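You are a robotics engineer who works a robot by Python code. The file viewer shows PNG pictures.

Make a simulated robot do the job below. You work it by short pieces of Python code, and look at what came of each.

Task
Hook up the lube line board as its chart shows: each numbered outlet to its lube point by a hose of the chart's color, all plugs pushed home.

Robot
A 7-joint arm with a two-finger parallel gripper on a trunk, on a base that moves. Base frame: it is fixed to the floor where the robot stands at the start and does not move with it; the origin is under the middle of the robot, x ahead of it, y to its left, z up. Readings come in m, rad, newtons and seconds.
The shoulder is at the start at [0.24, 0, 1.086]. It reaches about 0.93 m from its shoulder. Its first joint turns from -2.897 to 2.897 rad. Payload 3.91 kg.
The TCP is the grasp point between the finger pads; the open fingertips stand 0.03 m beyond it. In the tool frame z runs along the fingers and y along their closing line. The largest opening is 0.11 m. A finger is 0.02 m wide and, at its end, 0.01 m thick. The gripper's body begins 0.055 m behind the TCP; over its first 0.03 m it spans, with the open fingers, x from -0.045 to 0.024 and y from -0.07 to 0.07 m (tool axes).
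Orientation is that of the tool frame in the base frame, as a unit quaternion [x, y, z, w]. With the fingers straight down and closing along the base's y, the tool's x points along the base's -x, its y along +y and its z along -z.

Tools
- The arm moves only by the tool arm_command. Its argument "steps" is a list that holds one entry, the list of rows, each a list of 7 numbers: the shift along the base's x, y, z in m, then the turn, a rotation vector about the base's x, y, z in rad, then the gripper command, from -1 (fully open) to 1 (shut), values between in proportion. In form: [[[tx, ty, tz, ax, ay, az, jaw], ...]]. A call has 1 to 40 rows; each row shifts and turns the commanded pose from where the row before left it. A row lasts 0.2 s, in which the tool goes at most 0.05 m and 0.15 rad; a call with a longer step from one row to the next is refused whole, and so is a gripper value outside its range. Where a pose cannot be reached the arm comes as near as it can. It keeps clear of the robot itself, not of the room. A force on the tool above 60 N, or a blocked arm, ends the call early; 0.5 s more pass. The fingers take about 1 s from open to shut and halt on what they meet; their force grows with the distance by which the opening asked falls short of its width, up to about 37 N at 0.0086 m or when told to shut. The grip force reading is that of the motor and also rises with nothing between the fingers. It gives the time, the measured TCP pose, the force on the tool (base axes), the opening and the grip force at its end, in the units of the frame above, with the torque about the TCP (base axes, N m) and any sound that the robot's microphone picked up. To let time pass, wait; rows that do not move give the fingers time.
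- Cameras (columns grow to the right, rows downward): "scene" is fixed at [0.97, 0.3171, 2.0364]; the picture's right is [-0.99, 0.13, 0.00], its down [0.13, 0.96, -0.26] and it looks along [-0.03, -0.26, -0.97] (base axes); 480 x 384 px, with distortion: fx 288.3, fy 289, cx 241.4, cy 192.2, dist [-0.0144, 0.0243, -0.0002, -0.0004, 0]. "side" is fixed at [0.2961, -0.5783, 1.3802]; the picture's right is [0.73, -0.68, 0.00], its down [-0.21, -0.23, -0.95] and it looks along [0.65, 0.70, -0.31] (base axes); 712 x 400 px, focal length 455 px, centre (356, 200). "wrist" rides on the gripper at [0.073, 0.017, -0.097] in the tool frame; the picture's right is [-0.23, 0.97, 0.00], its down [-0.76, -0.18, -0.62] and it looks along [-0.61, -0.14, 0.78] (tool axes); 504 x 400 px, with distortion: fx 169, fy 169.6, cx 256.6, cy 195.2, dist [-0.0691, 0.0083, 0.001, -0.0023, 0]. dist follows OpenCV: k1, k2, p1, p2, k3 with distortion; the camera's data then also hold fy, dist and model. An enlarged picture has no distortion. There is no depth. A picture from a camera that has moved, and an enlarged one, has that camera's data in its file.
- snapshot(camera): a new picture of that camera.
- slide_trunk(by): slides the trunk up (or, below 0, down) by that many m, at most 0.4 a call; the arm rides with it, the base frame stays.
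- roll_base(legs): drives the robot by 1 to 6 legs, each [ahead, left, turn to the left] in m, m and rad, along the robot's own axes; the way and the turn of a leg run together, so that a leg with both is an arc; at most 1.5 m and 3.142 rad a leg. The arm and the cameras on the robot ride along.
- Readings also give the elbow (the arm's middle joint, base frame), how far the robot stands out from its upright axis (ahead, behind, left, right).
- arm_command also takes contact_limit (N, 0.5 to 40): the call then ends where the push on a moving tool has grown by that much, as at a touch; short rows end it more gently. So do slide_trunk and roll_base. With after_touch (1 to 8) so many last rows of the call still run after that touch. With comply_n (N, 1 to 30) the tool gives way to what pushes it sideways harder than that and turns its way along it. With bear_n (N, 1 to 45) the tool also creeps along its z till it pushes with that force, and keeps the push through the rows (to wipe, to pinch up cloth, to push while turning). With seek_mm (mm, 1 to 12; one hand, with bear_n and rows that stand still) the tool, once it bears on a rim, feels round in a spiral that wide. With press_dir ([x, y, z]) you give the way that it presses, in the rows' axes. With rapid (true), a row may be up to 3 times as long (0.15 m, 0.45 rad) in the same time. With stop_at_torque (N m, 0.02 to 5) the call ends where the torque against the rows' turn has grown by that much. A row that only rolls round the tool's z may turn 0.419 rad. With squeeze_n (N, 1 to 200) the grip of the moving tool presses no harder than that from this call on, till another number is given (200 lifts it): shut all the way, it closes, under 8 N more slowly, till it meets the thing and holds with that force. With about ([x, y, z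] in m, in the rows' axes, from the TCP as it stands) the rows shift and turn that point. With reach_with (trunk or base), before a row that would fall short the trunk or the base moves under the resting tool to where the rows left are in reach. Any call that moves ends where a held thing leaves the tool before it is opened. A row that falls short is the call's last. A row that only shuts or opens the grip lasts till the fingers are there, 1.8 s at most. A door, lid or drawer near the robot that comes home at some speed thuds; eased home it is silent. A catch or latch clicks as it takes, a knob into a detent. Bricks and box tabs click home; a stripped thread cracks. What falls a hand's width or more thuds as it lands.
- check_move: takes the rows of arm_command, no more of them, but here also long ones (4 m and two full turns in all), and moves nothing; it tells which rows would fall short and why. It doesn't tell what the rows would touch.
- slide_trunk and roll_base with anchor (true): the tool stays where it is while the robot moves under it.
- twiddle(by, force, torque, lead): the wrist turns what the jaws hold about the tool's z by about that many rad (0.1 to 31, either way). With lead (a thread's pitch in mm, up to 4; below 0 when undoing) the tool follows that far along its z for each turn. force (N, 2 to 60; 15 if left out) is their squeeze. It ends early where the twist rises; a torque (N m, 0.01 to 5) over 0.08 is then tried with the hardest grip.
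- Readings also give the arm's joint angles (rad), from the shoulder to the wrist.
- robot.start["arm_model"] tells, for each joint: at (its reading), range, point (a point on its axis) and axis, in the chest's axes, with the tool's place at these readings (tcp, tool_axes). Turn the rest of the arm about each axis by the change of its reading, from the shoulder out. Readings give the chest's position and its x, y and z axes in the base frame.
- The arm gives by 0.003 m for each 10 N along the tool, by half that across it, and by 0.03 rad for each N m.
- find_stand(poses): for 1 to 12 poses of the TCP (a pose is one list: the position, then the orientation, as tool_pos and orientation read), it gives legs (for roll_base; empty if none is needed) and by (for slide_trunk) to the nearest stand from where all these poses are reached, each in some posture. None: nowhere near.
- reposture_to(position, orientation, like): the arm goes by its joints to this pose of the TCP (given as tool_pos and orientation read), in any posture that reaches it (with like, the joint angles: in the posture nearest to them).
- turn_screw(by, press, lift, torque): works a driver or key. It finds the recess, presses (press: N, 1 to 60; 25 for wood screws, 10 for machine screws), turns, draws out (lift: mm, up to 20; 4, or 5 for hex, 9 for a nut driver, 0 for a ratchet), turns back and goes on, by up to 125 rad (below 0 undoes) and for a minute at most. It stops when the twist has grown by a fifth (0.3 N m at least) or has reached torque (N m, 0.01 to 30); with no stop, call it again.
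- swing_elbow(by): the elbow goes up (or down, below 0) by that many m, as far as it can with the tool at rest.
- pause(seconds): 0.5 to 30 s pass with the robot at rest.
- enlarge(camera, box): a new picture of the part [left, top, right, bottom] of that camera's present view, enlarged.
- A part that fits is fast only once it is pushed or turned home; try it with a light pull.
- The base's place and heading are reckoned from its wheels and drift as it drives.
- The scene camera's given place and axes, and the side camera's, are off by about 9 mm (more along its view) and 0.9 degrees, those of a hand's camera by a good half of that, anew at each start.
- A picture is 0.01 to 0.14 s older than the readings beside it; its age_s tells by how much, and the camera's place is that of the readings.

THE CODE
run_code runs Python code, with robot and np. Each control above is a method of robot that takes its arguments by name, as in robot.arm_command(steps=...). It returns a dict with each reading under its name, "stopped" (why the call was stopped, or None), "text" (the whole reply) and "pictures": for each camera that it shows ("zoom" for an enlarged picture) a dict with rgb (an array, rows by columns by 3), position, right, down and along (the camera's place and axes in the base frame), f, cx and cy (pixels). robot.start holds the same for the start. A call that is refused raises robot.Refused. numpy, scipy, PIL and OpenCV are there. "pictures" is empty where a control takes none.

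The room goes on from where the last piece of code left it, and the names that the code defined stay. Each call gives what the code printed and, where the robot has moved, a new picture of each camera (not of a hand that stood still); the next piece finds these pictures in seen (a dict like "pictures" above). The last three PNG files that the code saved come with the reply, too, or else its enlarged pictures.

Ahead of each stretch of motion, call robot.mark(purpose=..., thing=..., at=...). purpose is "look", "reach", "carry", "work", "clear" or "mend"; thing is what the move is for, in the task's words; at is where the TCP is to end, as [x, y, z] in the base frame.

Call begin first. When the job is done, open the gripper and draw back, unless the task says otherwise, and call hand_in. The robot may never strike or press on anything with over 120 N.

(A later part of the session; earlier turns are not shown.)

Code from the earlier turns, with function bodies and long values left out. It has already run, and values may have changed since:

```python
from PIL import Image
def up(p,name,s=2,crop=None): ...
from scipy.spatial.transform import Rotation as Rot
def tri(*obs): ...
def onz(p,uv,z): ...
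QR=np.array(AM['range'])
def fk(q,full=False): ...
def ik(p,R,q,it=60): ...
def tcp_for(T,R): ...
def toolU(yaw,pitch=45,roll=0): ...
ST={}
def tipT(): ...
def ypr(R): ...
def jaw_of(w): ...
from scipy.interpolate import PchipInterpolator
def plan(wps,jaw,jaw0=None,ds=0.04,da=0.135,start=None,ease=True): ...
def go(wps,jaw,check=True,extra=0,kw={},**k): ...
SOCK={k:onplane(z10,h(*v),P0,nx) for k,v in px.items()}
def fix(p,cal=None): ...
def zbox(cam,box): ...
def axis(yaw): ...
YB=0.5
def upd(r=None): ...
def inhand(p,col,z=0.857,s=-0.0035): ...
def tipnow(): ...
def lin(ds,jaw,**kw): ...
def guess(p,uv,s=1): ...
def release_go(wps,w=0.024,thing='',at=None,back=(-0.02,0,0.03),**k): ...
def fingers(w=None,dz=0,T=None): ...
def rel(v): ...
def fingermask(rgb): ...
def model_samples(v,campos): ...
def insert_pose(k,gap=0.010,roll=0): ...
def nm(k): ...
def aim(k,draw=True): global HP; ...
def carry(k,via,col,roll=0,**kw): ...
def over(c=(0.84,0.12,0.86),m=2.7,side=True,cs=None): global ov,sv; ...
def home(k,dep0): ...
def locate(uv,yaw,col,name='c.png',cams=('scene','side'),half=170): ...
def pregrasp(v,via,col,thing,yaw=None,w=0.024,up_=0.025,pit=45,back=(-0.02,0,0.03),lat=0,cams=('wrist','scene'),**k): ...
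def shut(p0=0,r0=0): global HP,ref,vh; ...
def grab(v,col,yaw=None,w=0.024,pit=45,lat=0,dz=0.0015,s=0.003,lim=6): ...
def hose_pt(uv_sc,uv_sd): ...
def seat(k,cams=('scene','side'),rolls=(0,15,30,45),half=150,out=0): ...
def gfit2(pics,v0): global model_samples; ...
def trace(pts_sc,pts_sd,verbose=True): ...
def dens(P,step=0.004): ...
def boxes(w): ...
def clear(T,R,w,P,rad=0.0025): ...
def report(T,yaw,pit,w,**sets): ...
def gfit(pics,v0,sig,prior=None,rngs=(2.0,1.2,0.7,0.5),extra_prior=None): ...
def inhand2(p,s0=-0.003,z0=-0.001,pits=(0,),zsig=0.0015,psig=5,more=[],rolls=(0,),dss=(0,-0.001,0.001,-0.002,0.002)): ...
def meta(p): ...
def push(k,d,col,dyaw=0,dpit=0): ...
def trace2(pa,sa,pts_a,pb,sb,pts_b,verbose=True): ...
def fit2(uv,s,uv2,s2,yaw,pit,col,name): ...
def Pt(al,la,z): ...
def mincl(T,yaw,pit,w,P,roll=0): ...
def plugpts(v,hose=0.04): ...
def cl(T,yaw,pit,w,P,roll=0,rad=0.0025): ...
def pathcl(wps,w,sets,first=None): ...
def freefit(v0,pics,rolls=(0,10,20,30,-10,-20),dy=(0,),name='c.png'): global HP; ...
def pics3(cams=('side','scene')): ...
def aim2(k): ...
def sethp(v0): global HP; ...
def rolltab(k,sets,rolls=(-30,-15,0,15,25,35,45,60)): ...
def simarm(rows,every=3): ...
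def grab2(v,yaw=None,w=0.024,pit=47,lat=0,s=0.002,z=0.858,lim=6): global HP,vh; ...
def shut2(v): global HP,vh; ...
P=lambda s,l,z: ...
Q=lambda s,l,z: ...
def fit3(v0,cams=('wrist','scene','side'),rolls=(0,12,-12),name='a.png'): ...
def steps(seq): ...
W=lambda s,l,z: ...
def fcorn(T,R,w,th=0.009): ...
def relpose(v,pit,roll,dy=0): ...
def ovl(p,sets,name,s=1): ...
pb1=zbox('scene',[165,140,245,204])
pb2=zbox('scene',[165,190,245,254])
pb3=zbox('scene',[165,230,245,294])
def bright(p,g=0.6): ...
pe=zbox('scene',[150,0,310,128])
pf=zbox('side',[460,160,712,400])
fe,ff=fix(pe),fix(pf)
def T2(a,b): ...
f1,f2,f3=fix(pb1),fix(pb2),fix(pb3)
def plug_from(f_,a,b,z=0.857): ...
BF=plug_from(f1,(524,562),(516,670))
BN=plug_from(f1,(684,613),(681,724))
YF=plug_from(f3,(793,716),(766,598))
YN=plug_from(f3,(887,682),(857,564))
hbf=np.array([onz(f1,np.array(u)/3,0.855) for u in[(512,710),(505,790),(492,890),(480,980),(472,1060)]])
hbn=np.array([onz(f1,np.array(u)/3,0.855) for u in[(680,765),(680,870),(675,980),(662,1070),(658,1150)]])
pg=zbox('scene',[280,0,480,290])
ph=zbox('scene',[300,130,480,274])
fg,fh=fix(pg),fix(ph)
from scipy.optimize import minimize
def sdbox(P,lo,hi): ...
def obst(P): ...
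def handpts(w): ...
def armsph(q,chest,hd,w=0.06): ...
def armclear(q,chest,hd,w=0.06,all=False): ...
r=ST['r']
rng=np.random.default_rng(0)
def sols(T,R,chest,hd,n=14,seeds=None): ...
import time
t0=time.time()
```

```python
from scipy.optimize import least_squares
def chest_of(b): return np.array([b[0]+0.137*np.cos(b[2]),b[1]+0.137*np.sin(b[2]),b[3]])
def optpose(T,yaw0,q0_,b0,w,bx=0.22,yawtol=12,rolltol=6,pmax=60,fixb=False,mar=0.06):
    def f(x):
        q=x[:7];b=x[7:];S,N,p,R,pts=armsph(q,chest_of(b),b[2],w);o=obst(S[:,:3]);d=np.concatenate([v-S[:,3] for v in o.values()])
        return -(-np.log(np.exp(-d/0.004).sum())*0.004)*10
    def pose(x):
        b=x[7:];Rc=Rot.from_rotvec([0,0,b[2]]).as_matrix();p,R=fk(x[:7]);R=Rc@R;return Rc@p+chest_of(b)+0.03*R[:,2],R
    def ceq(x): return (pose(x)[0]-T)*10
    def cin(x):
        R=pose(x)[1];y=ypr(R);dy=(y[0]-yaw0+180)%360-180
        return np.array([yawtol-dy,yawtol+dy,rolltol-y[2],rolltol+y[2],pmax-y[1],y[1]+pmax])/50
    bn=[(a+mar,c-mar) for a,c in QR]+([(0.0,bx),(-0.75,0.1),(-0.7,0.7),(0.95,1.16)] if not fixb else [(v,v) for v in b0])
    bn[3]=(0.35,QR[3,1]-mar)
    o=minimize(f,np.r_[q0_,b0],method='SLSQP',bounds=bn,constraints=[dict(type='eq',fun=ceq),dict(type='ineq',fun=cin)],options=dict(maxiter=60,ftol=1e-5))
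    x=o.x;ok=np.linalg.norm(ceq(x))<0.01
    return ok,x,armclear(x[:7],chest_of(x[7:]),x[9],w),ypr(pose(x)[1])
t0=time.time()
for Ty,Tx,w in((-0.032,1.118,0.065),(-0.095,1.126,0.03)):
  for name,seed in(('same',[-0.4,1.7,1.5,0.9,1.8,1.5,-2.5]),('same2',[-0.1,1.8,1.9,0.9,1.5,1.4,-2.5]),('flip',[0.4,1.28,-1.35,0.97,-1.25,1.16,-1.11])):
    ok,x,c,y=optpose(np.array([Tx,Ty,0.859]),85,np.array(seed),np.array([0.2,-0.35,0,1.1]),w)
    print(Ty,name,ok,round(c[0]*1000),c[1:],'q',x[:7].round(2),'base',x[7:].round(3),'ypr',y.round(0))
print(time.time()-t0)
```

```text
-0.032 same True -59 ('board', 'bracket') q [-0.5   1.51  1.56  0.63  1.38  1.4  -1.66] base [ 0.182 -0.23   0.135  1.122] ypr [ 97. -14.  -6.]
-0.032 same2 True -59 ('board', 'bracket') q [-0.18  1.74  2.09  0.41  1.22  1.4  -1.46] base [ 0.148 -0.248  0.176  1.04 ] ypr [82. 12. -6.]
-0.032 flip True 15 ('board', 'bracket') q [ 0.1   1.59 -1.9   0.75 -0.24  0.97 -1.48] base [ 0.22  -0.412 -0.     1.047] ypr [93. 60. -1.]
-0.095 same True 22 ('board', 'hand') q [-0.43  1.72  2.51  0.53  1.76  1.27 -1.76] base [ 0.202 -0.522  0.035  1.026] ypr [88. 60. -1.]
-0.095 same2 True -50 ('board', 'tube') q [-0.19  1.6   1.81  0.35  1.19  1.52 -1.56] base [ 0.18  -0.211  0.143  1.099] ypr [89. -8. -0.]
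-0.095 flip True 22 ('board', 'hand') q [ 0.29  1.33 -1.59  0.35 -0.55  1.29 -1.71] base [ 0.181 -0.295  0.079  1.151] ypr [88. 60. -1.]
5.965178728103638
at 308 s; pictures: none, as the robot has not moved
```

```python
def multi(T,w,n=10,yaw0=86,**k):
    out=[]
    for i in range(n):
        b=np.array([0.21,rng.uniform(-0.55,-0.3),rng.uniform(-0.1,0.2),rng.uniform(1.0,1.15)])
        ss=sols(T,toolU(yaw0+4,58),chest_of(b),b[2],n=5)
        if not ss: continue
        q=ss[rng.integers(len(ss))]
        ok,x,c,y=optpose(T,yaw0,q,b,w,**k)
        if ok: out.append((c,x,y))
    out.sort(key=lambda o:-o[0][0])
    for c,x,y in out:
        if c[0]>-0.01:
            pts=armsph(x[:7],chest_of(x[7:]),x[9])[4];print(round(c[0]*1000),c[1:],'q',x[:7].round(2),'base',x[7:].round(2),'ypr',y.round(0),'elb',pts[3].round(2),'wr',pts[5].round(2))
    return out
t0=time.time()
oA=multi(np.array([1.118,-0.032,0.859]),0.065,n=22,bx=0.23);print(time.time()-t0)
```

```text
-3 ('board', 'bracket') q [-0.47  1.66  2.51  0.35  1.72  1.35 -1.55] base [ 0.23 -0.49 -0.    1.02] ypr [93. 60.  6.] elb [ 0.8  -0.35  1.02] wr [ 1.14 -0.23  0.98]
-4 ('board', 'bracket') q [-0.47  1.66  2.51  0.35  1.72  1.34 -1.54] base [ 0.23 -0.5   0.    1.01] ypr [92. 60.  6.] elb [ 0.8  -0.35  1.02] wr [ 1.14 -0.23  0.98]
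-4 ('board', 'bracket') q [-0.47  1.66  2.51  0.35  1.72  1.33 -1.54] base [ 0.23 -0.5   0.    1.01] ypr [92. 60.  6.] elb [ 0.8  -0.35  1.02] wr [ 1.14 -0.23  0.98]
-4 ('board', 'bracket') q [-0.47  1.66  2.51  0.35  1.72  1.33 -1.54] base [ 0.23 -0.5   0.    1.01] ypr [92. 60.  6.] elb [ 0.8  -0.35  1.02] wr [ 1.14 -0.23  0.98]
-4 ('board', 'bracket') q [-0.47  1.66  2.51  0.35  1.72  1.33 -1.54] base [ 0.23 -0.5   0.    1.01] ypr [92. 60.  6.] elb [ 0.8  -0.35  1.02] wr [ 1.14 -0.23  0.98]
-4 ('board', 'bracket') q [-0.47  1.66  2.51  0.35  1.72  1.33 -1.54] base [ 0.23 -0.5   0.    1.01] ypr [92. 60.  6.] elb [ 0.8  -0.35  1.02] wr [ 1.14 -0.23  0.98]
-4 ('board', 'bracket') q [-0.48  1.66  2.51  0.35  1.72  1.33 -1.54] base [ 0.23 -0.5  -0.    1.01] ypr [92. 60.  6.] elb [ 0.8  -0.35  1.02] wr [ 1.14 -0.23  0.98]
-4 ('board', 'bracket') q [-0.49  1.66  2.51  0.35  1.73  1.3  -1.76] base [ 0.23 -0.51 -0.    1.01] ypr [98. 60. -6.] elb [ 0.8  -0.36  1.02] wr [ 1.13 -0.24  0.98]
-4 ('board', 'bracket') q [-0.49  1.66  2.51  0.35  1.73  1.3  -1.76] base [ 0.23 -0.51  0.    1.01] ypr [98. 60. -6.] elb [ 0.8  -0.36  1.02] wr [ 1.13 -0.24  0.98]
-4 ('board', 'bracket') q [-0.49  1.66  2.51  0.35  1.73  1.3  -1.76] base [ 0.23 -0.51 -0.    1.01] ypr [98. 60. -6.] elb [ 0.8  -0.36  1.02] wr [ 1.13 -0.24  0.98]
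-4 ('board', 'bracket') q [-0.49  1.66  2.51  0.35  1.73  1.3  -1.76] base [ 0.23 -0.51 -0.    1.01] ypr [98. 60. -6.] elb [ 0.8  -0.36  1.02] wr [ 1.13 -0.24  0.98]
-4 ('board', 'bracket') q [-0.49  1.66  2.51  0.35  1.73  1.3  -1.76] base [ 0.23 -0.51 -0.    1.01] ypr [98. 60. -6.] elb [ 0.8  -0.36  1.02] wr [ 1.13 -0.24  0.98]
-9 ('board', 'bracket') q [-0.59  1.42  1.44  0.35  2.8   1.32 -1.66] base [ 0.23 -0.53  0.    1.07] ypr [94. 60. -6.] elb [ 0.78 -0.36  1.02] wr [ 1.12 -0.24  0.98]
-9 ('board', 'bracket') q [-0.6   1.42  1.44  0.35  2.8   1.32 -1.66] base [ 0.23 -0.53 -0.    1.07] ypr [94. 60. -6.] elb [ 0.78 -0.36  1.02] wr [ 1.12 -0.24  0.98]
-9 ('board', 'bracket') q [-0.6   1.42  1.44  0.35  2.8   1.32 -1.42] base [ 0.23 -0.53 -0.    1.07] ypr [87. 60.  6.] elb [ 0.78 -0.36  1.02] wr [ 1.12 -0.24  0.98]
-9 ('board', 'bracket') q [-0.6   1.42  1.44  0.35  2.8   1.33 -1.67] base [ 0.23 -0.52 -0.01  1.07] ypr [94. 60. -6.] elb [ 0.78 -0.36  1.02] wr [ 1.12 -0.24  0.98]
7.25570273399353
at 308 s; pictures: none, as the robot has not moved
```

```python
def multiF(T,w,n=8,**k):
    out=[]
    for i in range(n):
        q=np.array([0.1,1.59,-1.9,0.75,-0.24,0.97,-1.48])+rng.normal(0,0.15,7);b=np.array([0.22,-0.41,0,1.05])+rng.normal(0,1,4)*[0,0.03,0.03,0.03]
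        ok,x,c,y=optpose(T,86,q,b,w,**k)
        if ok: out.append((c,x,y))
    out.sort(key=lambda o:-o[0][0])
    for c,x,y in out[:4]:
        pts=armsph(x[:7],chest_of(x[7:]),x[9])[4];print(round(c[0]*1000),c[1:],'q',x[:7].round(2),'base',x[7:].round(3),'ypr',y.round(0),'elb',pts[3].round(2),'wr',pts[5].round(3))
    return out
for pm in(55,58,60):
  for Ty in(-0.032,-0.036):
    print(pm,Ty);oF=multiF(np.array([1.118,Ty,0.859]),0.065,n=4,bx=0.23,pmax=pm,rolltol=1.5)
x=oF[0][1]
# sensitivity to stand
for by in(-0.33,-0.37,-0.41,-0.45):
  for bz in(1.05,1.088,1.13,1.16):
    ok,x2,c,y=optpose(np.array([1.118,-0.034,0.859]),86,x[:7],np.array([0.225,by,0,bz]),0.065,pmax=58,rolltol=1.5,fixb=True)
    print(by,bz,ok,round(c[0]*1000),c[1:],x2[:7].round(2),y.round(0))
```

```text
55 -0.032
11 ('board', 'bracket') q [ 0.09  1.59 -1.8   0.79 -0.47  0.98 -1.35] base [ 0.23  -0.421 -0.003  1.043] ypr [94. 55. -1.] elb [ 0.83 -0.42  1.04] wr [ 1.128 -0.224  0.994]
11 ('board', 'bracket') q [ 0.1   1.59 -1.8   0.79 -0.47  0.98 -1.34] base [ 0.23  -0.421  0.     1.044] ypr [94. 55. -1.] elb [ 0.83 -0.42  1.04] wr [ 1.128 -0.224  0.994]
11 ('board', 'bracket') q [ 0.09  1.58 -1.79  0.79 -0.47  0.98 -1.34] base [ 0.23  -0.421 -0.002  1.044] ypr [94. 55. -1.] elb [ 0.83 -0.42  1.04] wr [ 1.128 -0.224  0.994]
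11 ('board', 'bracket') q [ 0.09  1.58 -1.8   0.79 -0.47  0.98 -1.34] base [ 0.23  -0.42  -0.004  1.044] ypr [94. 55. -2.] elb [ 0.83 -0.42  1.04] wr [ 1.128 -0.224  0.994]
55 -0.036
13 ('board', 'bracket') q [ 0.1   1.59 -1.81  0.8  -0.46  0.96 -1.35] base [ 0.23  -0.426  0.     1.047] ypr [94. 55. -2.] elb [ 0.83 -0.43  1.04] wr [ 1.127 -0.228  0.994]
13 ('board', 'bracket') q [ 0.1   1.59 -1.81  0.8  -0.46  0.96 -1.35] base [ 0.23  -0.426  0.     1.047] ypr [94. 55. -2.] elb [ 0.83 -0.43  1.04] wr [ 1.127 -0.228  0.994]
13 ('board', 'bracket') q [ 0.11  1.59 -1.82  0.8  -0.45  0.96 -1.32] base [ 0.23  -0.429  0.012  1.044] ypr [93. 55. -0.] elb [ 0.83 -0.43  1.04] wr [ 1.127 -0.228  0.994]
-41 ('board', 'tube') q [ 0.24  1.9  -2.51  1.04 -0.67  1.07 -0.92] base [ 0.23  -0.078  0.     1.16 ] ypr [74.  1.  2.] elb [ 0.81 -0.14  1.25] wr [ 1.123 -0.041  1.094]
58 -0.032
15 ('board', 'bracket') q [ 0.09  1.59 -1.87  0.8  -0.33  0.93 -1.42] base [ 0.23  -0.429  0.003  1.047] ypr [93. 58. -1.] elb [ 0.83 -0.43  1.04] wr [ 1.127 -0.231  0.983]
15 ('board', 'bracket') q [ 0.07  1.6  -1.87  0.79 -0.32  0.93 -1.42] base [ 0.23  -0.426 -0.015  1.046] ypr [93. 58. -2.] elb [ 0.83 -0.43  1.04] wr [ 1.127 -0.231  0.983]
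15 ('board', 'bracket') q [ 0.1   1.59 -1.86  0.8  -0.33  0.93 -1.41] base [ 0.23  -0.427  0.001  1.047] ypr [93. 58. -1.] elb [ 0.83 -0.43  1.04] wr [ 1.126 -0.231  0.983]
15 ('board', 'bracket') q [ 0.09  1.59 -1.87  0.8  -0.33  0.93 -1.41] base [ 0.23  -0.427 -0.002  1.047] ypr [93. 58. -1.] elb [ 0.83 -0.43  1.04] wr [ 1.126 -0.231  0.983]
58 -0.036
17 ('board', 'bracket') q [ 0.11  1.59 -1.88  0.8  -0.31  0.92 -1.41] base [ 0.23  -0.432  0.01   1.052] ypr [93. 58. -1.] elb [ 0.83 -0.43  1.05] wr [ 1.126 -0.235  0.983]
17 ('board', 'bracket') q [ 0.09  1.6  -1.89  0.8  -0.31  0.92 -1.41] base [ 0.23  -0.43  -0.002  1.051] ypr [93. 58. -1.] elb [ 0.83 -0.43  1.05] wr [ 1.126 -0.235  0.983]
17 ('board', 'bracket') q [ 0.09  1.59 -1.88  0.81 -0.31  0.92 -1.41] base [ 0.23  -0.428 -0.004  1.053] ypr [93. 58. -1.] elb [ 0.83 -0.43  1.05] wr [ 1.126 -0.235  0.983]
17 ('board', 'bracket') q [ 0.1   1.62 -1.91  0.81 -0.27  0.92 -1.42] base [ 0.23  -0.433  0.01   1.045] ypr [93. 58. -0.] elb [ 0.83 -0.43  1.05] wr [ 1.126 -0.235  0.983]
60 -0.032
17 ('board', 'bracket') q [ 0.11  1.58 -1.89  0.8  -0.26  0.91 -1.46] base [ 0.23  -0.429  0.01   1.053] ypr [93. 60. -1.] elb [ 0.83 -0.43  1.05] wr [ 1.126 -0.235  0.976]
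17 ('board', 'bracket') q [ 0.09  1.59 -1.9   0.8  -0.25  0.91 -1.46] base [ 0.23  -0.427 -0.003  1.05 ] ypr [93. 60. -1.] elb [ 0.83 -0.43  1.05] wr [ 1.126 -0.235  0.976]
17 ('board', 'bracket') q [ 0.09  1.6  -1.91  0.8  -0.24  0.91 -1.46] base [ 0.23  -0.43   0.001  1.05 ] ypr [93. 60. -1.] elb [ 0.83 -0.43  1.05] wr [ 1.126 -0.235  0.976]
17 ('board', 'bracket') q [ 0.1   1.59 -1.91  0.8  -0.24  0.91 -1.46] base [ 0.23  -0.429  0.003  1.051] ypr [93. 60. -1.] elb [ 0.83 -0.43  1.05] wr [ 1.126 -0.235  0.976]
60 -0.036
20 ('board', 'bracket') q [ 0.1   1.6  -1.93  0.81 -0.21  0.91 -1.48] base [ 0.23  -0.427 -0.001  1.054] ypr [92. 60. -1.] elb [ 0.83 -0.43  1.05] wr [ 1.126 -0.239  0.976]
20 ('board', 'bracket') q [ 0.1   1.61 -1.95  0.8  -0.19  0.91 -1.48] base [ 0.23  -0.435  0.009  1.052] ypr [92. 60. -1.] elb [ 0.83 -0.43  1.05] wr [ 1.126 -0.239  0.976]
20 ('board', 'bracket') q [ 0.08  1.55 -1.89  0.77 -0.27  0.91 -1.47] base [ 0.23  -0.436  0.002  1.07 ] ypr [92. 60. -1.] elb [ 0.83 -0.43  1.05] wr [ 1.126 -0.239  0.976]
-50 ('board', 'tube') q [ 0.43  1.79 -2.51  0.35 -0.84  1.54 -1.27] base [0.179 0.025 0.234 1.034] ypr [ 74. -13.  -1.] elb [0.76 0.03 1.08] wr [1.126 0.015 1.088]
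-0.33 1.05 True 13 ('board', 'bracket') [ 0.31  1.58 -1.8   0.93 -0.4   1.   -1.46] [94. 58. -1.]
-0.33 1.088 True 13 ('board', 'bracket') [ 0.3   1.49 -1.75  0.89 -0.49  1.01 -1.45] [93. 58. -0.]
-0.33 1.13 True 12 ('board', 'bracket') [ 0.27  1.41 -1.75  0.81 -0.51  1.02 -1.54] [94. 58. -2.]
-0.33 1.16 True 10 ('board', 'bracket') [ 0.23  1.37 -1.75  0.74 -0.5   1.03 -1.6 ] [94. 58. -1.]
-0.37 1.05 True 14 ('board', 'bracket') [ 0.22  1.58 -1.83  0.88 -0.38  0.97 -1.43] [93. 58. -1.]
-0.37 1.088 True 14 ('board', 'bracket') [ 0.21  1.49 -1.76  0.83 -0.48  0.98 -1.46] [94. 58. -1.]
-0.37 1.13 True 13 ('board', 'bracket') [ 0.18  1.41 -1.74  0.76 -0.51  0.99 -1.52] [94. 58. -2.]
-0.37 1.16 True 11 ('board', 'bracket') [ 0.14  1.36 -1.74  0.68 -0.5   1.   -1.57] [94. 58. -2.]
-0.41 1.05 True 15 ('board', 'bracket') [ 0.12  1.58 -1.85  0.8  -0.35  0.95 -1.43] [93. 58. -1.]
-0.41 1.088 True 14 ('board', 'bracket') [ 0.11  1.49 -1.77  0.75 -0.46  0.96 -1.44] [93. 58. -1.]
-0.41 1.13 True 13 ('board', 'bracket') [ 0.08  1.4  -1.72  0.67 -0.51  0.98 -1.5 ] [93. 58. -2.]
-0.41 1.16 True 11 ('board', 'bracket') [ 0.04  1.35 -1.71  0.58 -0.51  1.   -1.56] [93. 58. -1.]
-0.45 1.05 True 15 ('board', 'bracket') [ 0.01  1.58 -1.88  0.69 -0.3   0.96 -1.43] [93. 58. -1.]
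-0.45 1.088 True 14 ('board', 'bracket') [-0.    1.48 -1.76  0.63 -0.46  0.97 -1.44] [93. 58. -1.]
-0.45 1.13 True 11 ('board', 'bracket') [-0.05  1.39 -1.68  0.53 -0.53  0.99 -1.49] [93. 58. -2.]
-0.45 1.16 True 8 ('board', 'bracket') [-0.07  1.34 -1.67  0.47 -0.53  0.98 -1.48] [90. 58.  2.]
at 308 s; pictures: none, as the robot has not moved
```

```python
bS=np.array([0.225,-0.33,0,1.088]);chS=chest_of(bS)
ok,xS,c,yS=optpose(np.array([1.118,-0.034,0.859]),86,np.array([0.3,1.49,-1.75,0.89,-0.49,1.01,-1.45]),bS,0.065,pmax=58,rolltol=1.0,fixb=True);print(c,yS)
def follow(K,q,chest,hd,w,n=6,verbose=True):
    Rc=Rot.from_rotvec([0,0,hd]).as_matrix();K=np.array([np.r_[k[0],k[1],k[2],k[3] if len(k)>3 else 0] for k in K]);out=[]
    d=np.maximum(np.linalg.norm(np.diff(K[:,:3],axis=0),axis=1)/0.04,np.radians(np.linalg.norm(np.diff(K[:,3:],axis=0),axis=1))/0.135)+1e-6
    s=np.r_[0,np.cumsum(d)];f=PchipInterpolator(s,K)
    for i in range(len(K)-1):
        worst=(9,)
        for u in np.linspace(s[i],s[i+1],int(d[i]*3)+3)[1:]:
            k=f(u);R=toolU(*k[3:]);q,e=ik(Rc.T@(k[:3]-0.03*R[:,2]-chest),Rc.T@R,q);worst=min(worst,armclear(q,chest,hd,w))
        pts=armsph(q,chest,hd)[4];out.append(q.copy())
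        if verbose:print(K[i+1].round(3),'min',round(worst[0]*1000),worst[1:],'q',q.round(2),'elb',pts[3].round(2),'wr',pts[5].round(2),'' if e<1e-3 else 'ERR %.3f'%e)
    return out
A=np.array
Kb=[(A([1.118,-0.034,0.859]),93,58),(A([1.119,-0.065,0.885]),92,58),(A([1.12,-0.095,0.96]),91,58),(A([1.12,-0.11,1.10]),91,58),(A([1.10,-0.125,1.195]),88,58),(A([0.98,-0.15,1.225]),78,58),(A([0.80,-0.17,1.225]),60,55)]
qs=follow(Kb,xS[:7],chS,0,0.065)
```

```text
(np.float64(0.012817458574457471), 'board', 'bracket') [93.0948 58.     -0.4849]
[ 1.119 -0.065  0.885 92.    58.     0.   ] min 18 ('board', 'bracket') q [ 0.37  1.53 -1.75  0.96 -0.49  1.02 -1.42] elb [ 0.81 -0.43  1.07] wr [ 1.13 -0.26  1.01] 
[ 1.12  -0.095  0.96  91.    58.     0.   ] min 21 ('wall', 'wrist') q [ 0.45  1.64 -1.71  1.02 -0.46  1.07 -1.34] elb [ 0.8  -0.46  1.11] wr [ 1.12 -0.29  1.08] 
[ 1.12 -0.11  1.1  91.   58.    0.  ] min 19 ('wall', 'wrist') q [ 0.44  1.83 -1.64  0.93 -0.39  1.24 -1.22] elb [ 0.79 -0.45  1.18] wr [ 1.12 -0.31  1.22] 
[ 1.1   -0.125  1.195 88.    58.     0.   ] min 19 ('wall', 'wrist') q [ 0.5   1.98 -1.59  0.95 -0.35  1.27 -1.09] elb [ 0.77 -0.46  1.23] wr [ 1.09 -0.32  1.32] 
[ 0.98  -0.15   1.225 78.    58.     0.   ] min 41 ('board', 'hand') q [ 0.99  2.16 -1.4   1.64 -0.27  0.9  -0.86] elb [ 0.65 -0.56  1.29] wr [ 0.94 -0.35  1.35] 
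[ 0.8   -0.17   1.225 60.    55.     0.   ] min 67 ('board', 'hand') q [ 1.6   2.16 -0.82  2.28 -0.53  0.68 -0.15] elb [ 0.48 -0.62  1.31] wr [ 0.7  -0.34  1.36]
at 308 s; pictures: none, as the robot has not moved
```

```python
TG=A([1.116,-0.078,0.8595])
for by in(-0.36,-0.40,-0.44,-0.48):
  for bz in(1.088,1.13):
    b=A([0.23,by,0,bz]);ch=chest_of(b)
    Kf=[(A([0.90,-0.45,1.17]),0,45),(A([0.99,-0.22,1.20]),55,58),(A([1.09,-0.14,1.185]),86,60),(A([1.116,-0.12,1.10]),91,60),(A([1.116,-0.11,0.95]),92,59),(TG,92,58)]
    q0_,e=ik(Kf[0][0]-0.03*toolU(0,45)[:,2]-ch,toolU(0,45),ST['q']);print('---',by,bz,round(e,4))
    qs=follow(Kf,q0_,ch,0,0.078,verbose=(bz==1.13 and by in(-0.40,-0.44)))
    print({k:(round(v[0]*1000),v[1]) for k,v in armclear(qs[-1],ch,0,0.078,True).items()},qs[-1].round(2))
```

```text
--- -0.36 1.088 0.0
{'board': (-20, 'tube'), 'chart': (117, 'fore0'), 'wall': (17, 'wrist'), 'easel': (57, 'wrist'), 'fixt': (78, 'fore0'), 'plugs': (-23, 'fore0')} [-0.58  1.59  1.94  0.98  2.26  1.73 -2.03]
--- -0.36 1.13 0.0
{'board': (-17, 'tube'), 'chart': (118, 'fore0'), 'wall': (17, 'wrist'), 'easel': (58, 'wrist'), 'fixt': (84, 'fore0'), 'plugs': (-18, 'fore0')} [-0.56  1.52  1.96  0.92  2.29  1.68 -2.06]
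--- -0.4 1.088 0.0
{'board': (-10, 'tube'), 'chart': (133, 'fore0'), 'wall': (19, 'wrist'), 'easel': (57, 'wrist'), 'fixt': (67, 'fore0'), 'plugs': (-4, 'fore0')} [-0.63  1.57  1.92  0.93  2.31  1.68 -1.97]
--- -0.4 1.13 0.0
[ 0.99 -0.22  1.2  55.   58.    0.  ] min 53 ('board', 'hand') q [-1.16  2.05  1.33  1.98  2.03  1.8  -1.71] elb [ 0.62 -0.12  1.3 ] wr [ 0.88 -0.38  1.32] 
[ 1.09  -0.14   1.185 86.    60.     0.   ] min 26 ('board', 'hand') q [-0.71  1.99  1.7   1.19  2.16  1.93 -1.74] elb [ 0.74 -0.21  1.27] wr [ 1.08 -0.34  1.3 ] 
[ 1.116 -0.12   1.1   91.    60.     0.   ] min 9 ('board', 'hand') q [-0.62  1.85  1.8   1.02  2.22  1.88 -1.81] elb [ 0.77 -0.23  1.22] wr [ 1.12 -0.32  1.22] 
[ 1.116 -0.11   0.95  92.    59.     0.   ] min 11 ('board', 'tube') q [-0.61  1.64  1.88  1.01  2.29  1.78 -1.97] elb [ 0.78 -0.22  1.14] wr [ 1.12 -0.31  1.07] 
[ 1.116 -0.078  0.86  92.    58.     0.   ] min -7 ('board', 'tube') q [-0.6   1.5   1.93  0.87  2.34  1.63 -1.99] elb [ 0.78 -0.23  1.09] wr [ 1.12 -0.28  0.98] 
{'board': (-7, 'tube'), 'chart': (134, 'fore0'), 'wall': (18, 'wrist'), 'easel': (57, 'wrist'), 'fixt': (75, 'fore0'), 'plugs': (1, 'fore0')} [-0.6   1.5   1.93  0.87  2.34  1.63 -1.99]
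--- -0.44 1.088 0.0
{'board': (1, 'bracket'), 'chart': (142, 'hand'), 'wall': (21, 'wrist'), 'easel': (57, 'wrist'), 'fixt': (53, 'elbow'), 'plugs': (13, 'fore0')} [-0.66  1.54  1.88  0.86  2.37  1.62 -1.9 ]
--- -0.44 1.13 0.0
[ 0.99 -0.22  1.2  55.   58.    0.  ] min 53 ('board', 'hand') q [-1.24  2.01  1.31  1.97  2.08  1.76 -1.63] elb [ 0.6  -0.15  1.29] wr [ 0.88 -0.38  1.32] 
[ 1.09  -0.14   1.185 86.    60.     0.   ] min 26 ('board', 'hand') q [-0.76  1.96  1.67  1.16  2.22  1.89 -1.68] elb [ 0.73 -0.23  1.26] wr [ 1.08 -0.34  1.3 ] 
[ 1.116 -0.12   1.1   91.    60.     0.   ] min 9 ('board', 'hand') q [-0.66  1.82  1.76  0.98  2.28  1.83 -1.74] elb [ 0.76 -0.25  1.21] wr [ 1.12 -0.32  1.22] 
[ 1.116 -0.11   0.95  92.    59.     0.   ] min 17 ('board', 'hand') q [-0.66  1.61  1.84  0.96  2.35  1.73 -1.91] elb [ 0.77 -0.25  1.14] wr [ 1.12 -0.31  1.07] 
[ 1.116 -0.078  0.86  92.    58.     0.   ] min 3 ('board', 'bracket') q [-0.63  1.47  1.89  0.79  2.4   1.57 -1.92] elb [ 0.78 -0.26  1.08] wr [ 1.12 -0.28  0.98] 
{'board': (3, 'bracket'), 'chart': (142, 'hand'), 'wall': (20, 'wrist'), 'easel': (57, 'wrist'), 'fixt': (65, 'fore0'), 'plugs': (18, 'fore0')} [-0.63  1.47  1.89  0.79  2.4   1.57 -1.92]
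--- -0.48 1.088 0.0
{'board': (8, 'bracket'), 'chart': (142, 'hand'), 'wall': (22, 'wrist'), 'easel': (57, 'wrist'), 'fixt': (42, 'elbow'), 'plugs': (33, 'fore0')} [-0.67  1.51  1.83  0.77  2.42  1.55 -1.82]
--- -0.48 1.13 0.0001
{'board': (11, 'bracket'), 'chart': (143, 'hand'), 'wall': (22, 'wrist'), 'easel': (57, 'wrist'), 'fixt': (58, 'fore0'), 'plugs': (40, 'fore0')} [-0.64  1.45  1.84  0.68  2.45  1.5  -1.84]
at 308 s; pictures: none, as the robot has not moved
```

```python
for by in(-0.48,-0.50,-0.52):
  for bz in(1.088,1.11):
    b=A([0.222,by,0,bz]);ch=chest_of(b)
    T0=A([0.92,-0.20,1.19]);q0_=ST['q'].copy();c0=A(ST['r']['chest position'])
    for u in np.linspace(0,1,15): q0_,e=ik(T0-0.03*toolU(25,50)[:,2]-(c0+(ch-c0)*u),toolU(25,50),q0_)
    Kf=[(T0,25,50),(A([1.02,-0.17,1.205]),62,58),(A([1.105,-0.135,1.175]),88,60),(A([1.118,-0.12,1.08]),91,60),(A([1.117,-0.11,0.95]),92,60),(TG,92,59.5)]
    print('---',by,bz,round(e,4),q0_.round(2))
    qs=follow(Kf,q0_,ch,0,0.078,verbose=(bz==1.088 and by==-0.50))
    print({k:(round(v[0]*1000),v[1]) for k,v in armclear(qs[-1],ch,0,0.078,True).items()},qs[-1].round(2))
    if bz==1.088 and by==-0.50:
        Ko=[(TG,92,59.5),(A([1.117,-0.12,0.97]),92,60),(A([1.115,-0.17,1.18]),88,65),(A([1.09,-0.25,1.36]),65,80),(A([1.05,-0.29,1.50]),45,92),(A([0.92,-0.28,1.52]),45,92),(A([0.80,-0.25,1.52]),50,92)]
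        follow(Ko,qs[-1],ch,0,0.03)
```

```text
--- -0.48 1.088 0.0 [-1.59  1.72  0.94  2.03  1.84  1.52 -0.87]
{'board': (14, 'bracket'), 'chart': (145, 'hand'), 'wall': (23, 'wrist'), 'easel': (54, 'wrist'), 'fixt': (30, 'elbow'), 'plugs': (42, 'fore0')} [-0.63  1.47  1.77  0.68  2.51  1.55 -1.79]
--- -0.48 1.11 0.0 [-1.61  1.7   0.98  2.07  1.86  1.48 -0.89]
{'board': (15, 'bracket'), 'chart': (145, 'hand'), 'wall': (23, 'wrist'), 'easel': (54, 'wrist'), 'fixt': (40, 'elbow'), 'plugs': (46, 'fore0')} [-0.61  1.44  1.78  0.64  2.52  1.51 -1.8 ]
--- -0.5 1.088 0.0 [-1.61  1.7   0.94  1.99  1.84  1.5  -0.82]
[ 1.02  -0.17   1.205 62.    58.     0.   ] min 46 ('board', 'hand') q [-1.2   1.94  1.28  1.62  2.21  1.73 -1.37] elb [ 0.61 -0.2   1.23] wr [ 0.93 -0.35  1.33] 
[ 1.105 -0.135  1.175 88.    60.     0.   ] min 19 ('board', 'hand') q [-0.67  1.91  1.59  0.81  2.39  1.79 -1.44] elb [ 0.75 -0.32  1.21] wr [ 1.1  -0.34  1.29] 
[ 1.118 -0.12   1.08  91.    60.     0.   ] min 13 ('board', 'hand') q [-0.65  1.77  1.64  0.77  2.43  1.74 -1.56] elb [ 0.76 -0.32  1.16] wr [ 1.12 -0.32  1.2 ] 
[ 1.117 -0.11   0.95  92.    60.     0.   ] min 17 ('easel', 'wrist') q [-0.67  1.6   1.71  0.8   2.49  1.67 -1.72] elb [ 0.76 -0.3   1.09] wr [ 1.12 -0.31  1.07] 
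[ 1.116 -0.078  0.86  92.    59.5    0.   ] min 18 ('board', 'hand') q [-0.62  1.46  1.75  0.61  2.53  1.5  -1.75] elb [ 0.77 -0.32  1.04] wr [ 1.12 -0.28  0.98] 
{'board': (18, 'hand'), 'chart': (145, 'hand'), 'wall': (24, 'wrist'), 'easel': (54, 'wrist'), 'fixt': (27, 'elbow'), 'plugs': (54, 'hand')} [-0.62  1.46  1.75  0.61  2.53  1.5  -1.75]
[ 1.117 -0.12   0.97  92.    60.     0.   ] min 11 ('easel', 'wrist') q [-0.67  1.62  1.69  0.82  2.48  1.7  -1.71] elb [ 0.76 -0.3   1.1 ] wr [ 1.12 -0.32  1.09] 
[ 1.115 -0.17   1.18  88.    65.     0.   ] min 2 ('easel', 'wrist') q [-0.62  1.91  1.63  0.84  2.44  1.83 -1.49] elb [ 0.76 -0.33  1.21] wr [ 1.11 -0.38  1.28] 
[ 1.09 -0.25  1.36 65.   80.    0.  ] min 33 ('wall', 'hand') q [-0.83  2.16  1.46  1.28  2.45  1.73 -1.34] elb [ 0.68 -0.3   1.29] wr [ 0.99 -0.46  1.4 ] 
[ 1.05 -0.29  1.5  45.   92.    0.  ] min 87 ('wall', 'hand') q [-1.02  2.16  1.06  1.44  2.54  1.51 -1.08] elb [ 0.64 -0.27  1.3 ] wr [ 0.88 -0.46  1.49] 
[ 0.92 -0.28  1.52 45.   92.    0.  ] min 136 ('wall', 'hand') q [-1.3   2.13  0.75  1.74  2.42  1.68 -1.01] elb [ 0.56 -0.23  1.3 ] wr [ 0.75 -0.45  1.51] 
[ 0.8  -0.25  1.52 50.   92.    0.  ] min 157 ('fixt', 'upper') q [-1.52  2.06  0.5   1.92  2.34  1.83 -0.94] elb [ 0.49 -0.2   1.28] wr [ 0.65 -0.43  1.51] 
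--- -0.5 1.11 0.0 [-1.63  1.69  0.99  2.04  1.86  1.46 -0.84]
{'board': (18, 'hand'), 'chart': (145, 'hand'), 'wall': (24, 'wrist'), 'easel': (54, 'wrist'), 'fixt': (37, 'elbow'), 'plugs': (54, 'hand')} [-0.6   1.43  1.75  0.56  2.54  1.46 -1.76]
--- -0.52 1.088 0.0 [-1.62  1.69  0.95  1.96  1.84  1.48 -0.76]
{'board': (18, 'hand'), 'chart': (145, 'hand'), 'wall': (24, 'hand'), 'easel': (54, 'wrist'), 'fixt': (24, 'elbow'), 'plugs': (54, 'hand')} [-0.6   1.45  1.72  0.51  2.55  1.44 -1.7 ]
--- -0.52 1.11 0.0 [-1.65  1.67  0.99  2.    1.86  1.44 -0.79]
{'board': (18, 'hand'), 'chart': (145, 'hand'), 'wall': (24, 'hand'), 'easel': (54, 'wrist'), 'fixt': (33, 'elbow'), 'plugs': (54, 'hand')} [-0.57  1.42  1.73  0.44  2.55  1.39 -1.71]
at 308 s; pictures: none, as the robot has not moved
```

```python
ps=zbox('side',[340,195,520,335]);pc=zbox('scene',[210,115,300,205])
up(ps,'a.png',2.4);up(pc,'b.png',2.4)
```

```text
at 308 s; pictures: a.png, b.png
```

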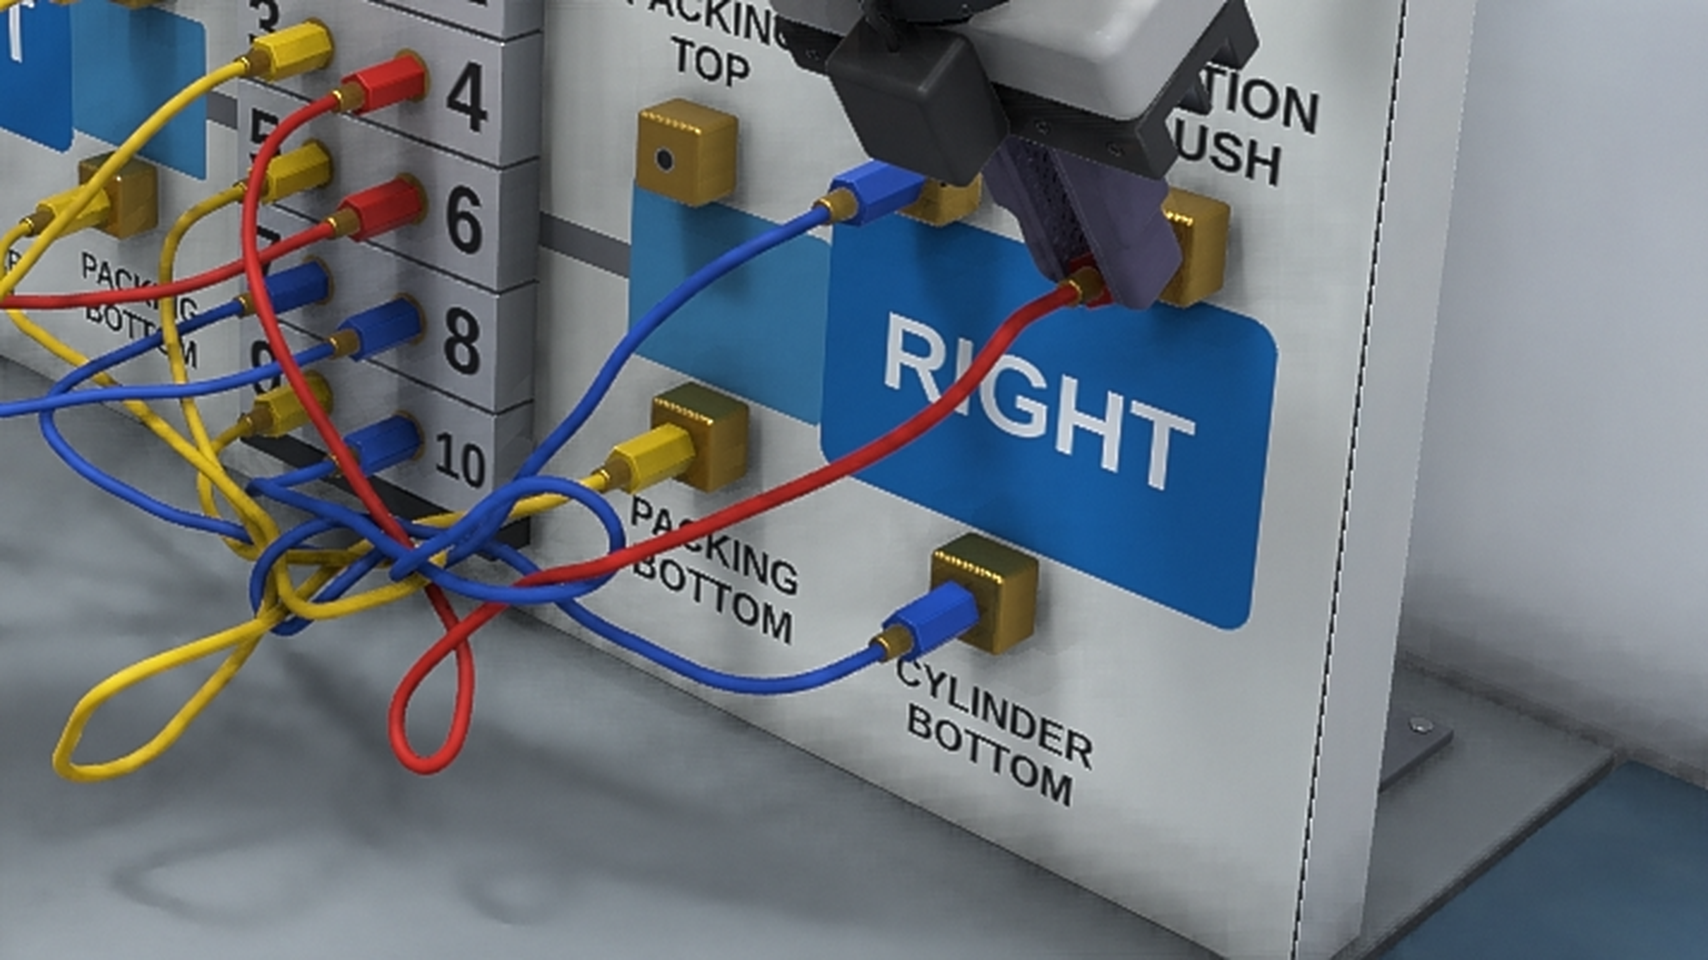

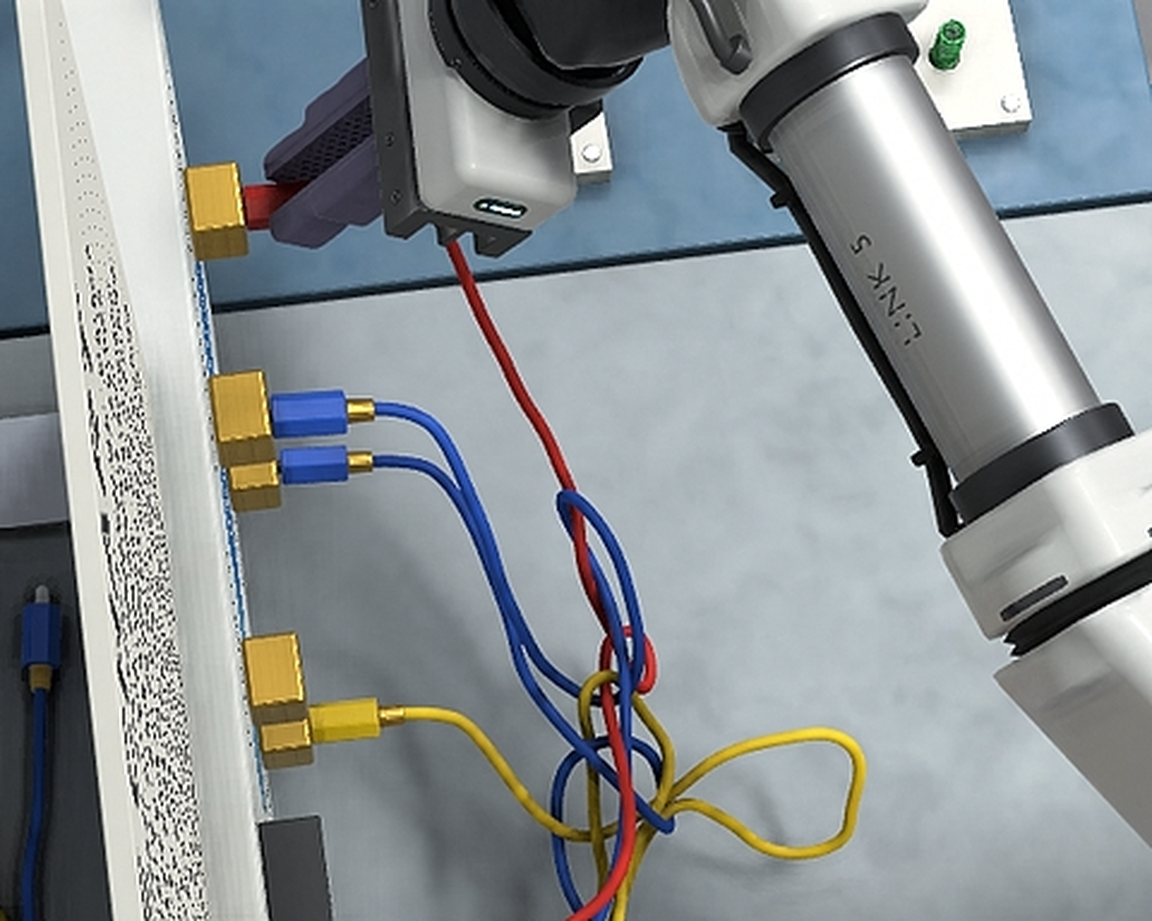

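```python
sdr=[(1070,290),(1020,325),(985,365),(940,412),(860,460),(780,497),(700,533),(620,562),(540,582),(490,612),(445,650),(400,700)]
t=trace2(pc,2.4,[(452,245),(480,315),(510,375),(540,425),(567,490),(582,560),(600,610)],ps,2.4,sdr)
hrs=dens(np.vstack([[0.975,-0.1585,1.0655],[0.945,-0.1585,1.0645],[0.922,-0.154,1.058],t]))
sdb=[(820,213),(740,255),(670,305),(620,360),(570,425),(525,478),(470,540)]
t=trace2(pc,2.4,[(380,408),(420,418),(450,455),(475,530),(505,600),(530,685)],ps,2.4,sdb);hrt=dens(np.vstack([[0.975,-0.1035,1.0655],t]))
sdc=[(878,650),(820,675),(750,687),(680,672),(620,635),(570,603),(510,560),(450,530)]
t=trace2(pc,2.4,[(375,461),(420,466),(455,500),(485,565),(520,640),(560,682)],ps,2.4,sdc);hrc=dens(t)
vR,im=seat('RCB');Image.fromarray(im).save('a.png')
fixp=np.array([[0.861,-0.298,z] for z in np.linspace(0.86,0.91,6)]+[[x,y,0.895] for x in(0.66,0.73) for y in(-0.3,-0.345,-0.39)])
for roll in(45,60,70,80,90):
  for pit in(35,45,55):
    T=vR[:3]+axis(YB)*0.001
    print(roll,pit,[(n,round(1000*cl(T,YB,pit,0.024,P_,roll)[0]),cl(T,YB,pit,0.024,P_,roll)[1]) for n,P_ in dict(hrs=hrs,hrt=hrt,hrc=hrc,fixp=fixp).items()])
```

```text
(452, 245) [ 0.909 -0.148  1.039] [0.0002, 0.0002]
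   (480, 315) [ 0.901 -0.128  1.019] [0.0001, 0.0001]
   (510, 375) [ 0.892 -0.109  1.004] [0.0002, 0.0002]
   (540, 425) [ 0.882 -0.093  0.992] [0.0001, 0.0001]
   (567, 490) [ 0.874 -0.071  0.977] [0.0003, 0.0003]
   (582, 560) [ 0.871 -0.047  0.963] [0.0001, 0.0001]
   (600, 610) [ 0.866 -0.031  0.949] [0.0001, 0.0001]
   (380, 408) [ 0.943 -0.078  1.063] [0.0, 0.0]
   (420, 418) [ 0.93  -0.074  1.059] [0.0001, 0.0001]
   (450, 455) [ 0.92  -0.063  1.049] [0.0, 0.0]
   (475, 530) [ 0.914 -0.042  1.025] [0.0001, 0.0001]
   (505, 600) [ 0.904 -0.025  0.995] [0.0001, 0.0001]
   (530, 685) [ 0.897 -0.002  0.959] [0.0, 0.0]
   (375, 461) [ 0.944 -0.107  0.938] [0.0001, 0.0001]
   (420, 466) [ 0.927 -0.103  0.936] [0.0001, 0.0001]
   (455, 500) [ 0.914 -0.089  0.931] [0.0, 0.0]
   (485, 565) [ 0.906 -0.062  0.93 ] [0.0001, 0.0001]
   (520, 640) [ 0.897 -0.025  0.941] [0.0001, 0.0001]
   (560, 682) [ 0.885 -0.003  0.954] [0.0002, 0.0002]
RCB front-hole mm [-1.1  0.3 -0.3] ypr [-2.4  3.3 12.2] med 0.35 161
45 35 [('hrs', -13, 'housing'), ('hrt', 49, 'housing'), ('hrc', 14, 'tipL'), ('fixp', 100, 'housing')]
45 45 [('hrs', -12, 'housing'), ('hrt', 56, 'housing'), ('hrc', 12, 'tipL'), ('fixp', 100, 'housing')]
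45 55 [('hrs', -12, 'housing'), ('hrt', 57, 'housing'), ('hrc', 10, 'tipL'), ('fixp', 100, 'housing')]
60 35 [('hrs', 5, 'housing'), ('hrt', 70, 'housing'), ('hrc', 14, 'tipL'), ('fixp', 75, 'wrist')]
60 45 [('hrs', 3, 'housing'), ('hrt', 73, 'housing'), ('hrc', 12, 'tipL'), ('fixp', 75, 'wrist')]
60 55 [('hrs', 2, 'housing'), ('hrt', 71, 'housing'), ('hrc', 11, 'tipL'), ('fixp', 77, 'wrist')]
70 35 [('hrs', 16, 'housing'), ('hrt', 85, 'housing'), ('hrc', 14, 'tipR'), ('fixp', 47, 'wrist')]
70 45 [('hrs', 13, 'housing'), ('hrt', 84, 'housing'), ('hrc', 12, 'tipR'), ('fixp', 47, 'wrist')]
70 55 [('hrs', 9, 'housing'), ('hrt', 79, 'housing'), ('hrc', 11, 'tipR'), ('fixp', 56, 'cam')]
80 35 [('hrs', 29, 'housing'), ('hrt', 95, 'tipL'), ('hrc', 14, 'tipR'), ('fixp', 17, 'wrist')]
80 45 [('hrs', 23, 'housing'), ('hrt', 94, 'finL'), ('hrc', 12, 'tipR'), ('fixp', 18, 'wrist')]
80 55 [('hrs', 18, 'housing'), ('hrt', 88, 'housing'), ('hrc', 10, 'tipR'), ('fixp', 38, 'cam')]
90 35 [('hrs', 43, 'housing'), ('hrt', 97, 'tipL'), ('hrc', 14, 'tipR'), ('fixp', -16, 'wrist')]
90 45 [('hrs', 35, 'housing'), ('hrt', 96, 'tipL'), ('hrc', 12, 'tipR'), ('fixp', 11, 'wrist')]
90 55 [('hrs', 27, 'housing'), ('hrt', 95, 'finL'), ('hrc', 10, 'tipR'), ('fixp', 34, 'wrist')]
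at 308 s; pictures: a.png
```

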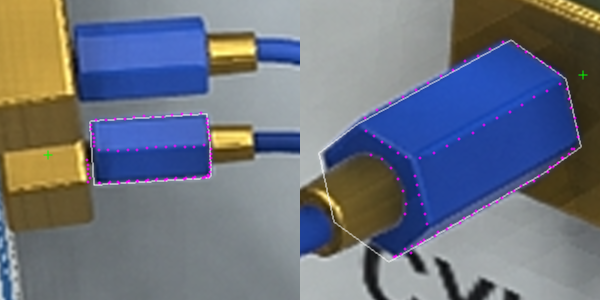

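```python
TR=vR[:3]+axis(YB)*0.001;RR=toolU(YB,45,74);TRp=TR-RR[:,2]*0.024
wps=[(A([0.925,-0.205,1.075]),0,40,22),(A([0.925,-0.195,1.0]),0,45,62),(TRp,YB,45,74)]
first=A([-0.018,-0.003,0.028])
pathcl(wps,0.024,dict(hrs=hrs[14:],hrt=hrt,hrc=hrc,fixp=fixp),first=first)
pathcl(wps,0.024,dict(rsplug=plugpts(np.r_[SOCK['RS']-axis(YB)*0.013,YB,0,30])),first=first)
rows=plan([(tipT()+first,*ypr(ST['R']))]+wps+[(TR,YB,45,74)],jaw_of(0.024),ds=0.03,da=0.12)
simarm(rows,4);print(robot.check_move(steps=[rows])['text'][:300])
r=ST['r'];follow([(tipT(),*ypr(ST['R'])),(tipT()+first,*ypr(ST['R']))]+wps+[(TR,YB,45,74)],ST['q'],A(r['chest position']),r['robot x, y, heading'][2],0.024);
```

```text
hrs 26.1 tipL [ 0.925 -0.203  1.045  0.    43.269 42.575]
hrt 31.3 tipL [ 0.968 -0.159  1.064 -1.227 34.734 -0.145]
hrc 13.8 tipR [ 0.953 -0.124  0.943  0.5   45.    74.   ]
fixp 35.3 wrist [ 0.953 -0.124  0.943  0.5   45.    74.   ]
rsplug 1.9 tipL [ 0.968 -0.159  1.064 -1.227 34.734 -0.145]
0 tcp [ 0.941 -0.16   1.108] elbow [0.672 0.165 1.208] wrist [ 0.824 -0.157  1.276] q [-0.36  1.9   1.42  1.54  1.8   1.5  -1.18] 
4 tcp [ 0.906 -0.213  1.097] elbow [0.673 0.076 1.237] wrist [ 0.774 -0.271  1.243] q [-0.11  2.01  1.63  1.5   1.89  1.7  -1.19] 
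8 tcp [ 0.904 -0.217  1.047] elbow [0.673 0.013 1.223] wrist [ 0.762 -0.328  1.144] q [ 0.09  1.99  1.92  1.46  2.03  1.85 -1.03] 
12 tcp [ 0.913 -0.186  0.976] elbow [ 0.68  -0.011  1.186] wrist [ 0.768 -0.323  1.025] q [ 0.17  1.9   2.17  1.45  2.15  1.93 -0.93] 
15 tcp [ 0.948 -0.128  0.945] elbow [0.69  0.017 1.174] wrist [ 0.805 -0.269  0.984] q [ 0.09  1.87  2.26  1.46  2.22  1.85 -0.91] 
every row is in reach
[ 0.95  -0.162  1.092 -1.227 34.734 -0.145] min -12 ('plugs', 'hand') q [-0.36  1.91  1.4   1.55  1.79  1.51 -1.19] elb [0.67 0.17 1.22] wr [ 0.82 -0.16  1.29] 
[ 0.925 -0.205  1.075  0.    40.    22.   ] min 2 ('plugs', 'hand') q [-0.1   2.    1.64  1.5   1.9   1.71 -1.19] elb [0.67 0.08 1.24] wr [ 0.77 -0.27  1.24] 
[ 0.925 -0.195  1.     0.    45.    62.   ] min 7 ('plugs', 'hand') q [ 0.18  1.94  2.06  1.44  2.11  1.92 -0.96] elb [ 0.68 -0.01  1.2 ] wr [ 0.76 -0.34  1.08] 
[ 0.953 -0.124  0.943  0.5   45.    74.   ] min -19 ('plugs', 'hand') q [ 0.12  1.88  2.23  1.47  2.21  1.89 -0.93] elb [0.69 0.01 1.18] wr [ 0.79 -0.29  0.99] 
[ 0.969 -0.108  0.939  0.5   45.    74.   ] min -35 ('plugs', 'hand') q [ 0.1   1.87  2.25  1.45  2.23  1.85 -0.91] elb [0.69 0.02 1.17] wr [ 0.8  -0.27  0.98]
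at 308 s; pictures: scene, wrist, side
```

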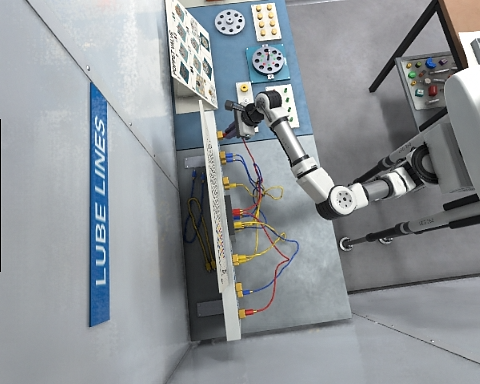

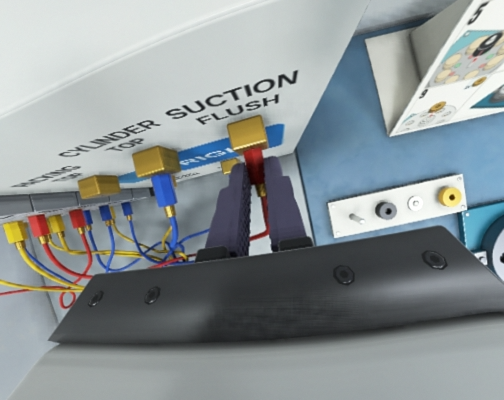

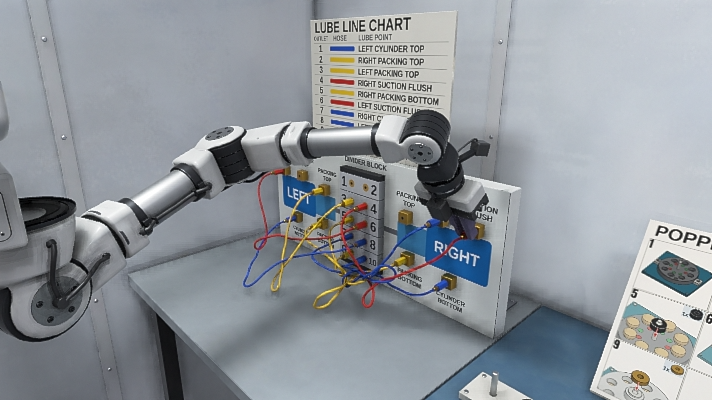

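```python
robot.mark(purpose='clear',thing='red plug that is home in RIGHT SUCTION FLUSH',at=list(ST['p']+first))
r=upd(robot.arm_command(steps=[[[0,0,0,0,0,0,jaw_of(0.025)]]]))
robot.mark(purpose='mend',thing='blue plug in RIGHT CYLINDER BOTTOM, 1 mm short of home',at=list(tcp_for(TR,RR)))
r=go([(tipT()+first,*ypr(ST['R']))]+wps,jaw_of(0.025),ds=0.03,da=0.12)
vR=fit3(vR.copy(),cams=('wrist','scene','side'),rolls=(12,),name='a.png')
print(((vR[:3]+axis(YB)*0.001-tipT())@ST['R']*1000).round(1))
v,im=seat('RS');Image.fromarray(im).save('b.png')
```

```text
t 313.0 stop None | T [ 0.9508 -0.1241  0.9441] ypr [ 0.1 44.1 74.1] F [0.4, 0.6, -0.2] M [0.03, 0.0, 0.02] w 0.0245 gf 0.1
   q [0.113, 1.866, 2.217, 1.468, 2.217, 1.911, -0.913] elbow [0.6911, 0.0116, 1.1725] chest [0.244, 0.0754, 1.0887] []
fit [ 0.9682 -0.1082  0.938  -2.2208  2.3365  6.4942] rel [17.5 15.8 -6. ] 0.39 201
[ 1.5  1.4 25. ]
RS front-hole mm [-0.1  0.1 -0.3] ypr [-0.5  2.5 32. ] med 0.38 159
at 313 s; pictures: scene, wrist, side, a.png, b.png
```

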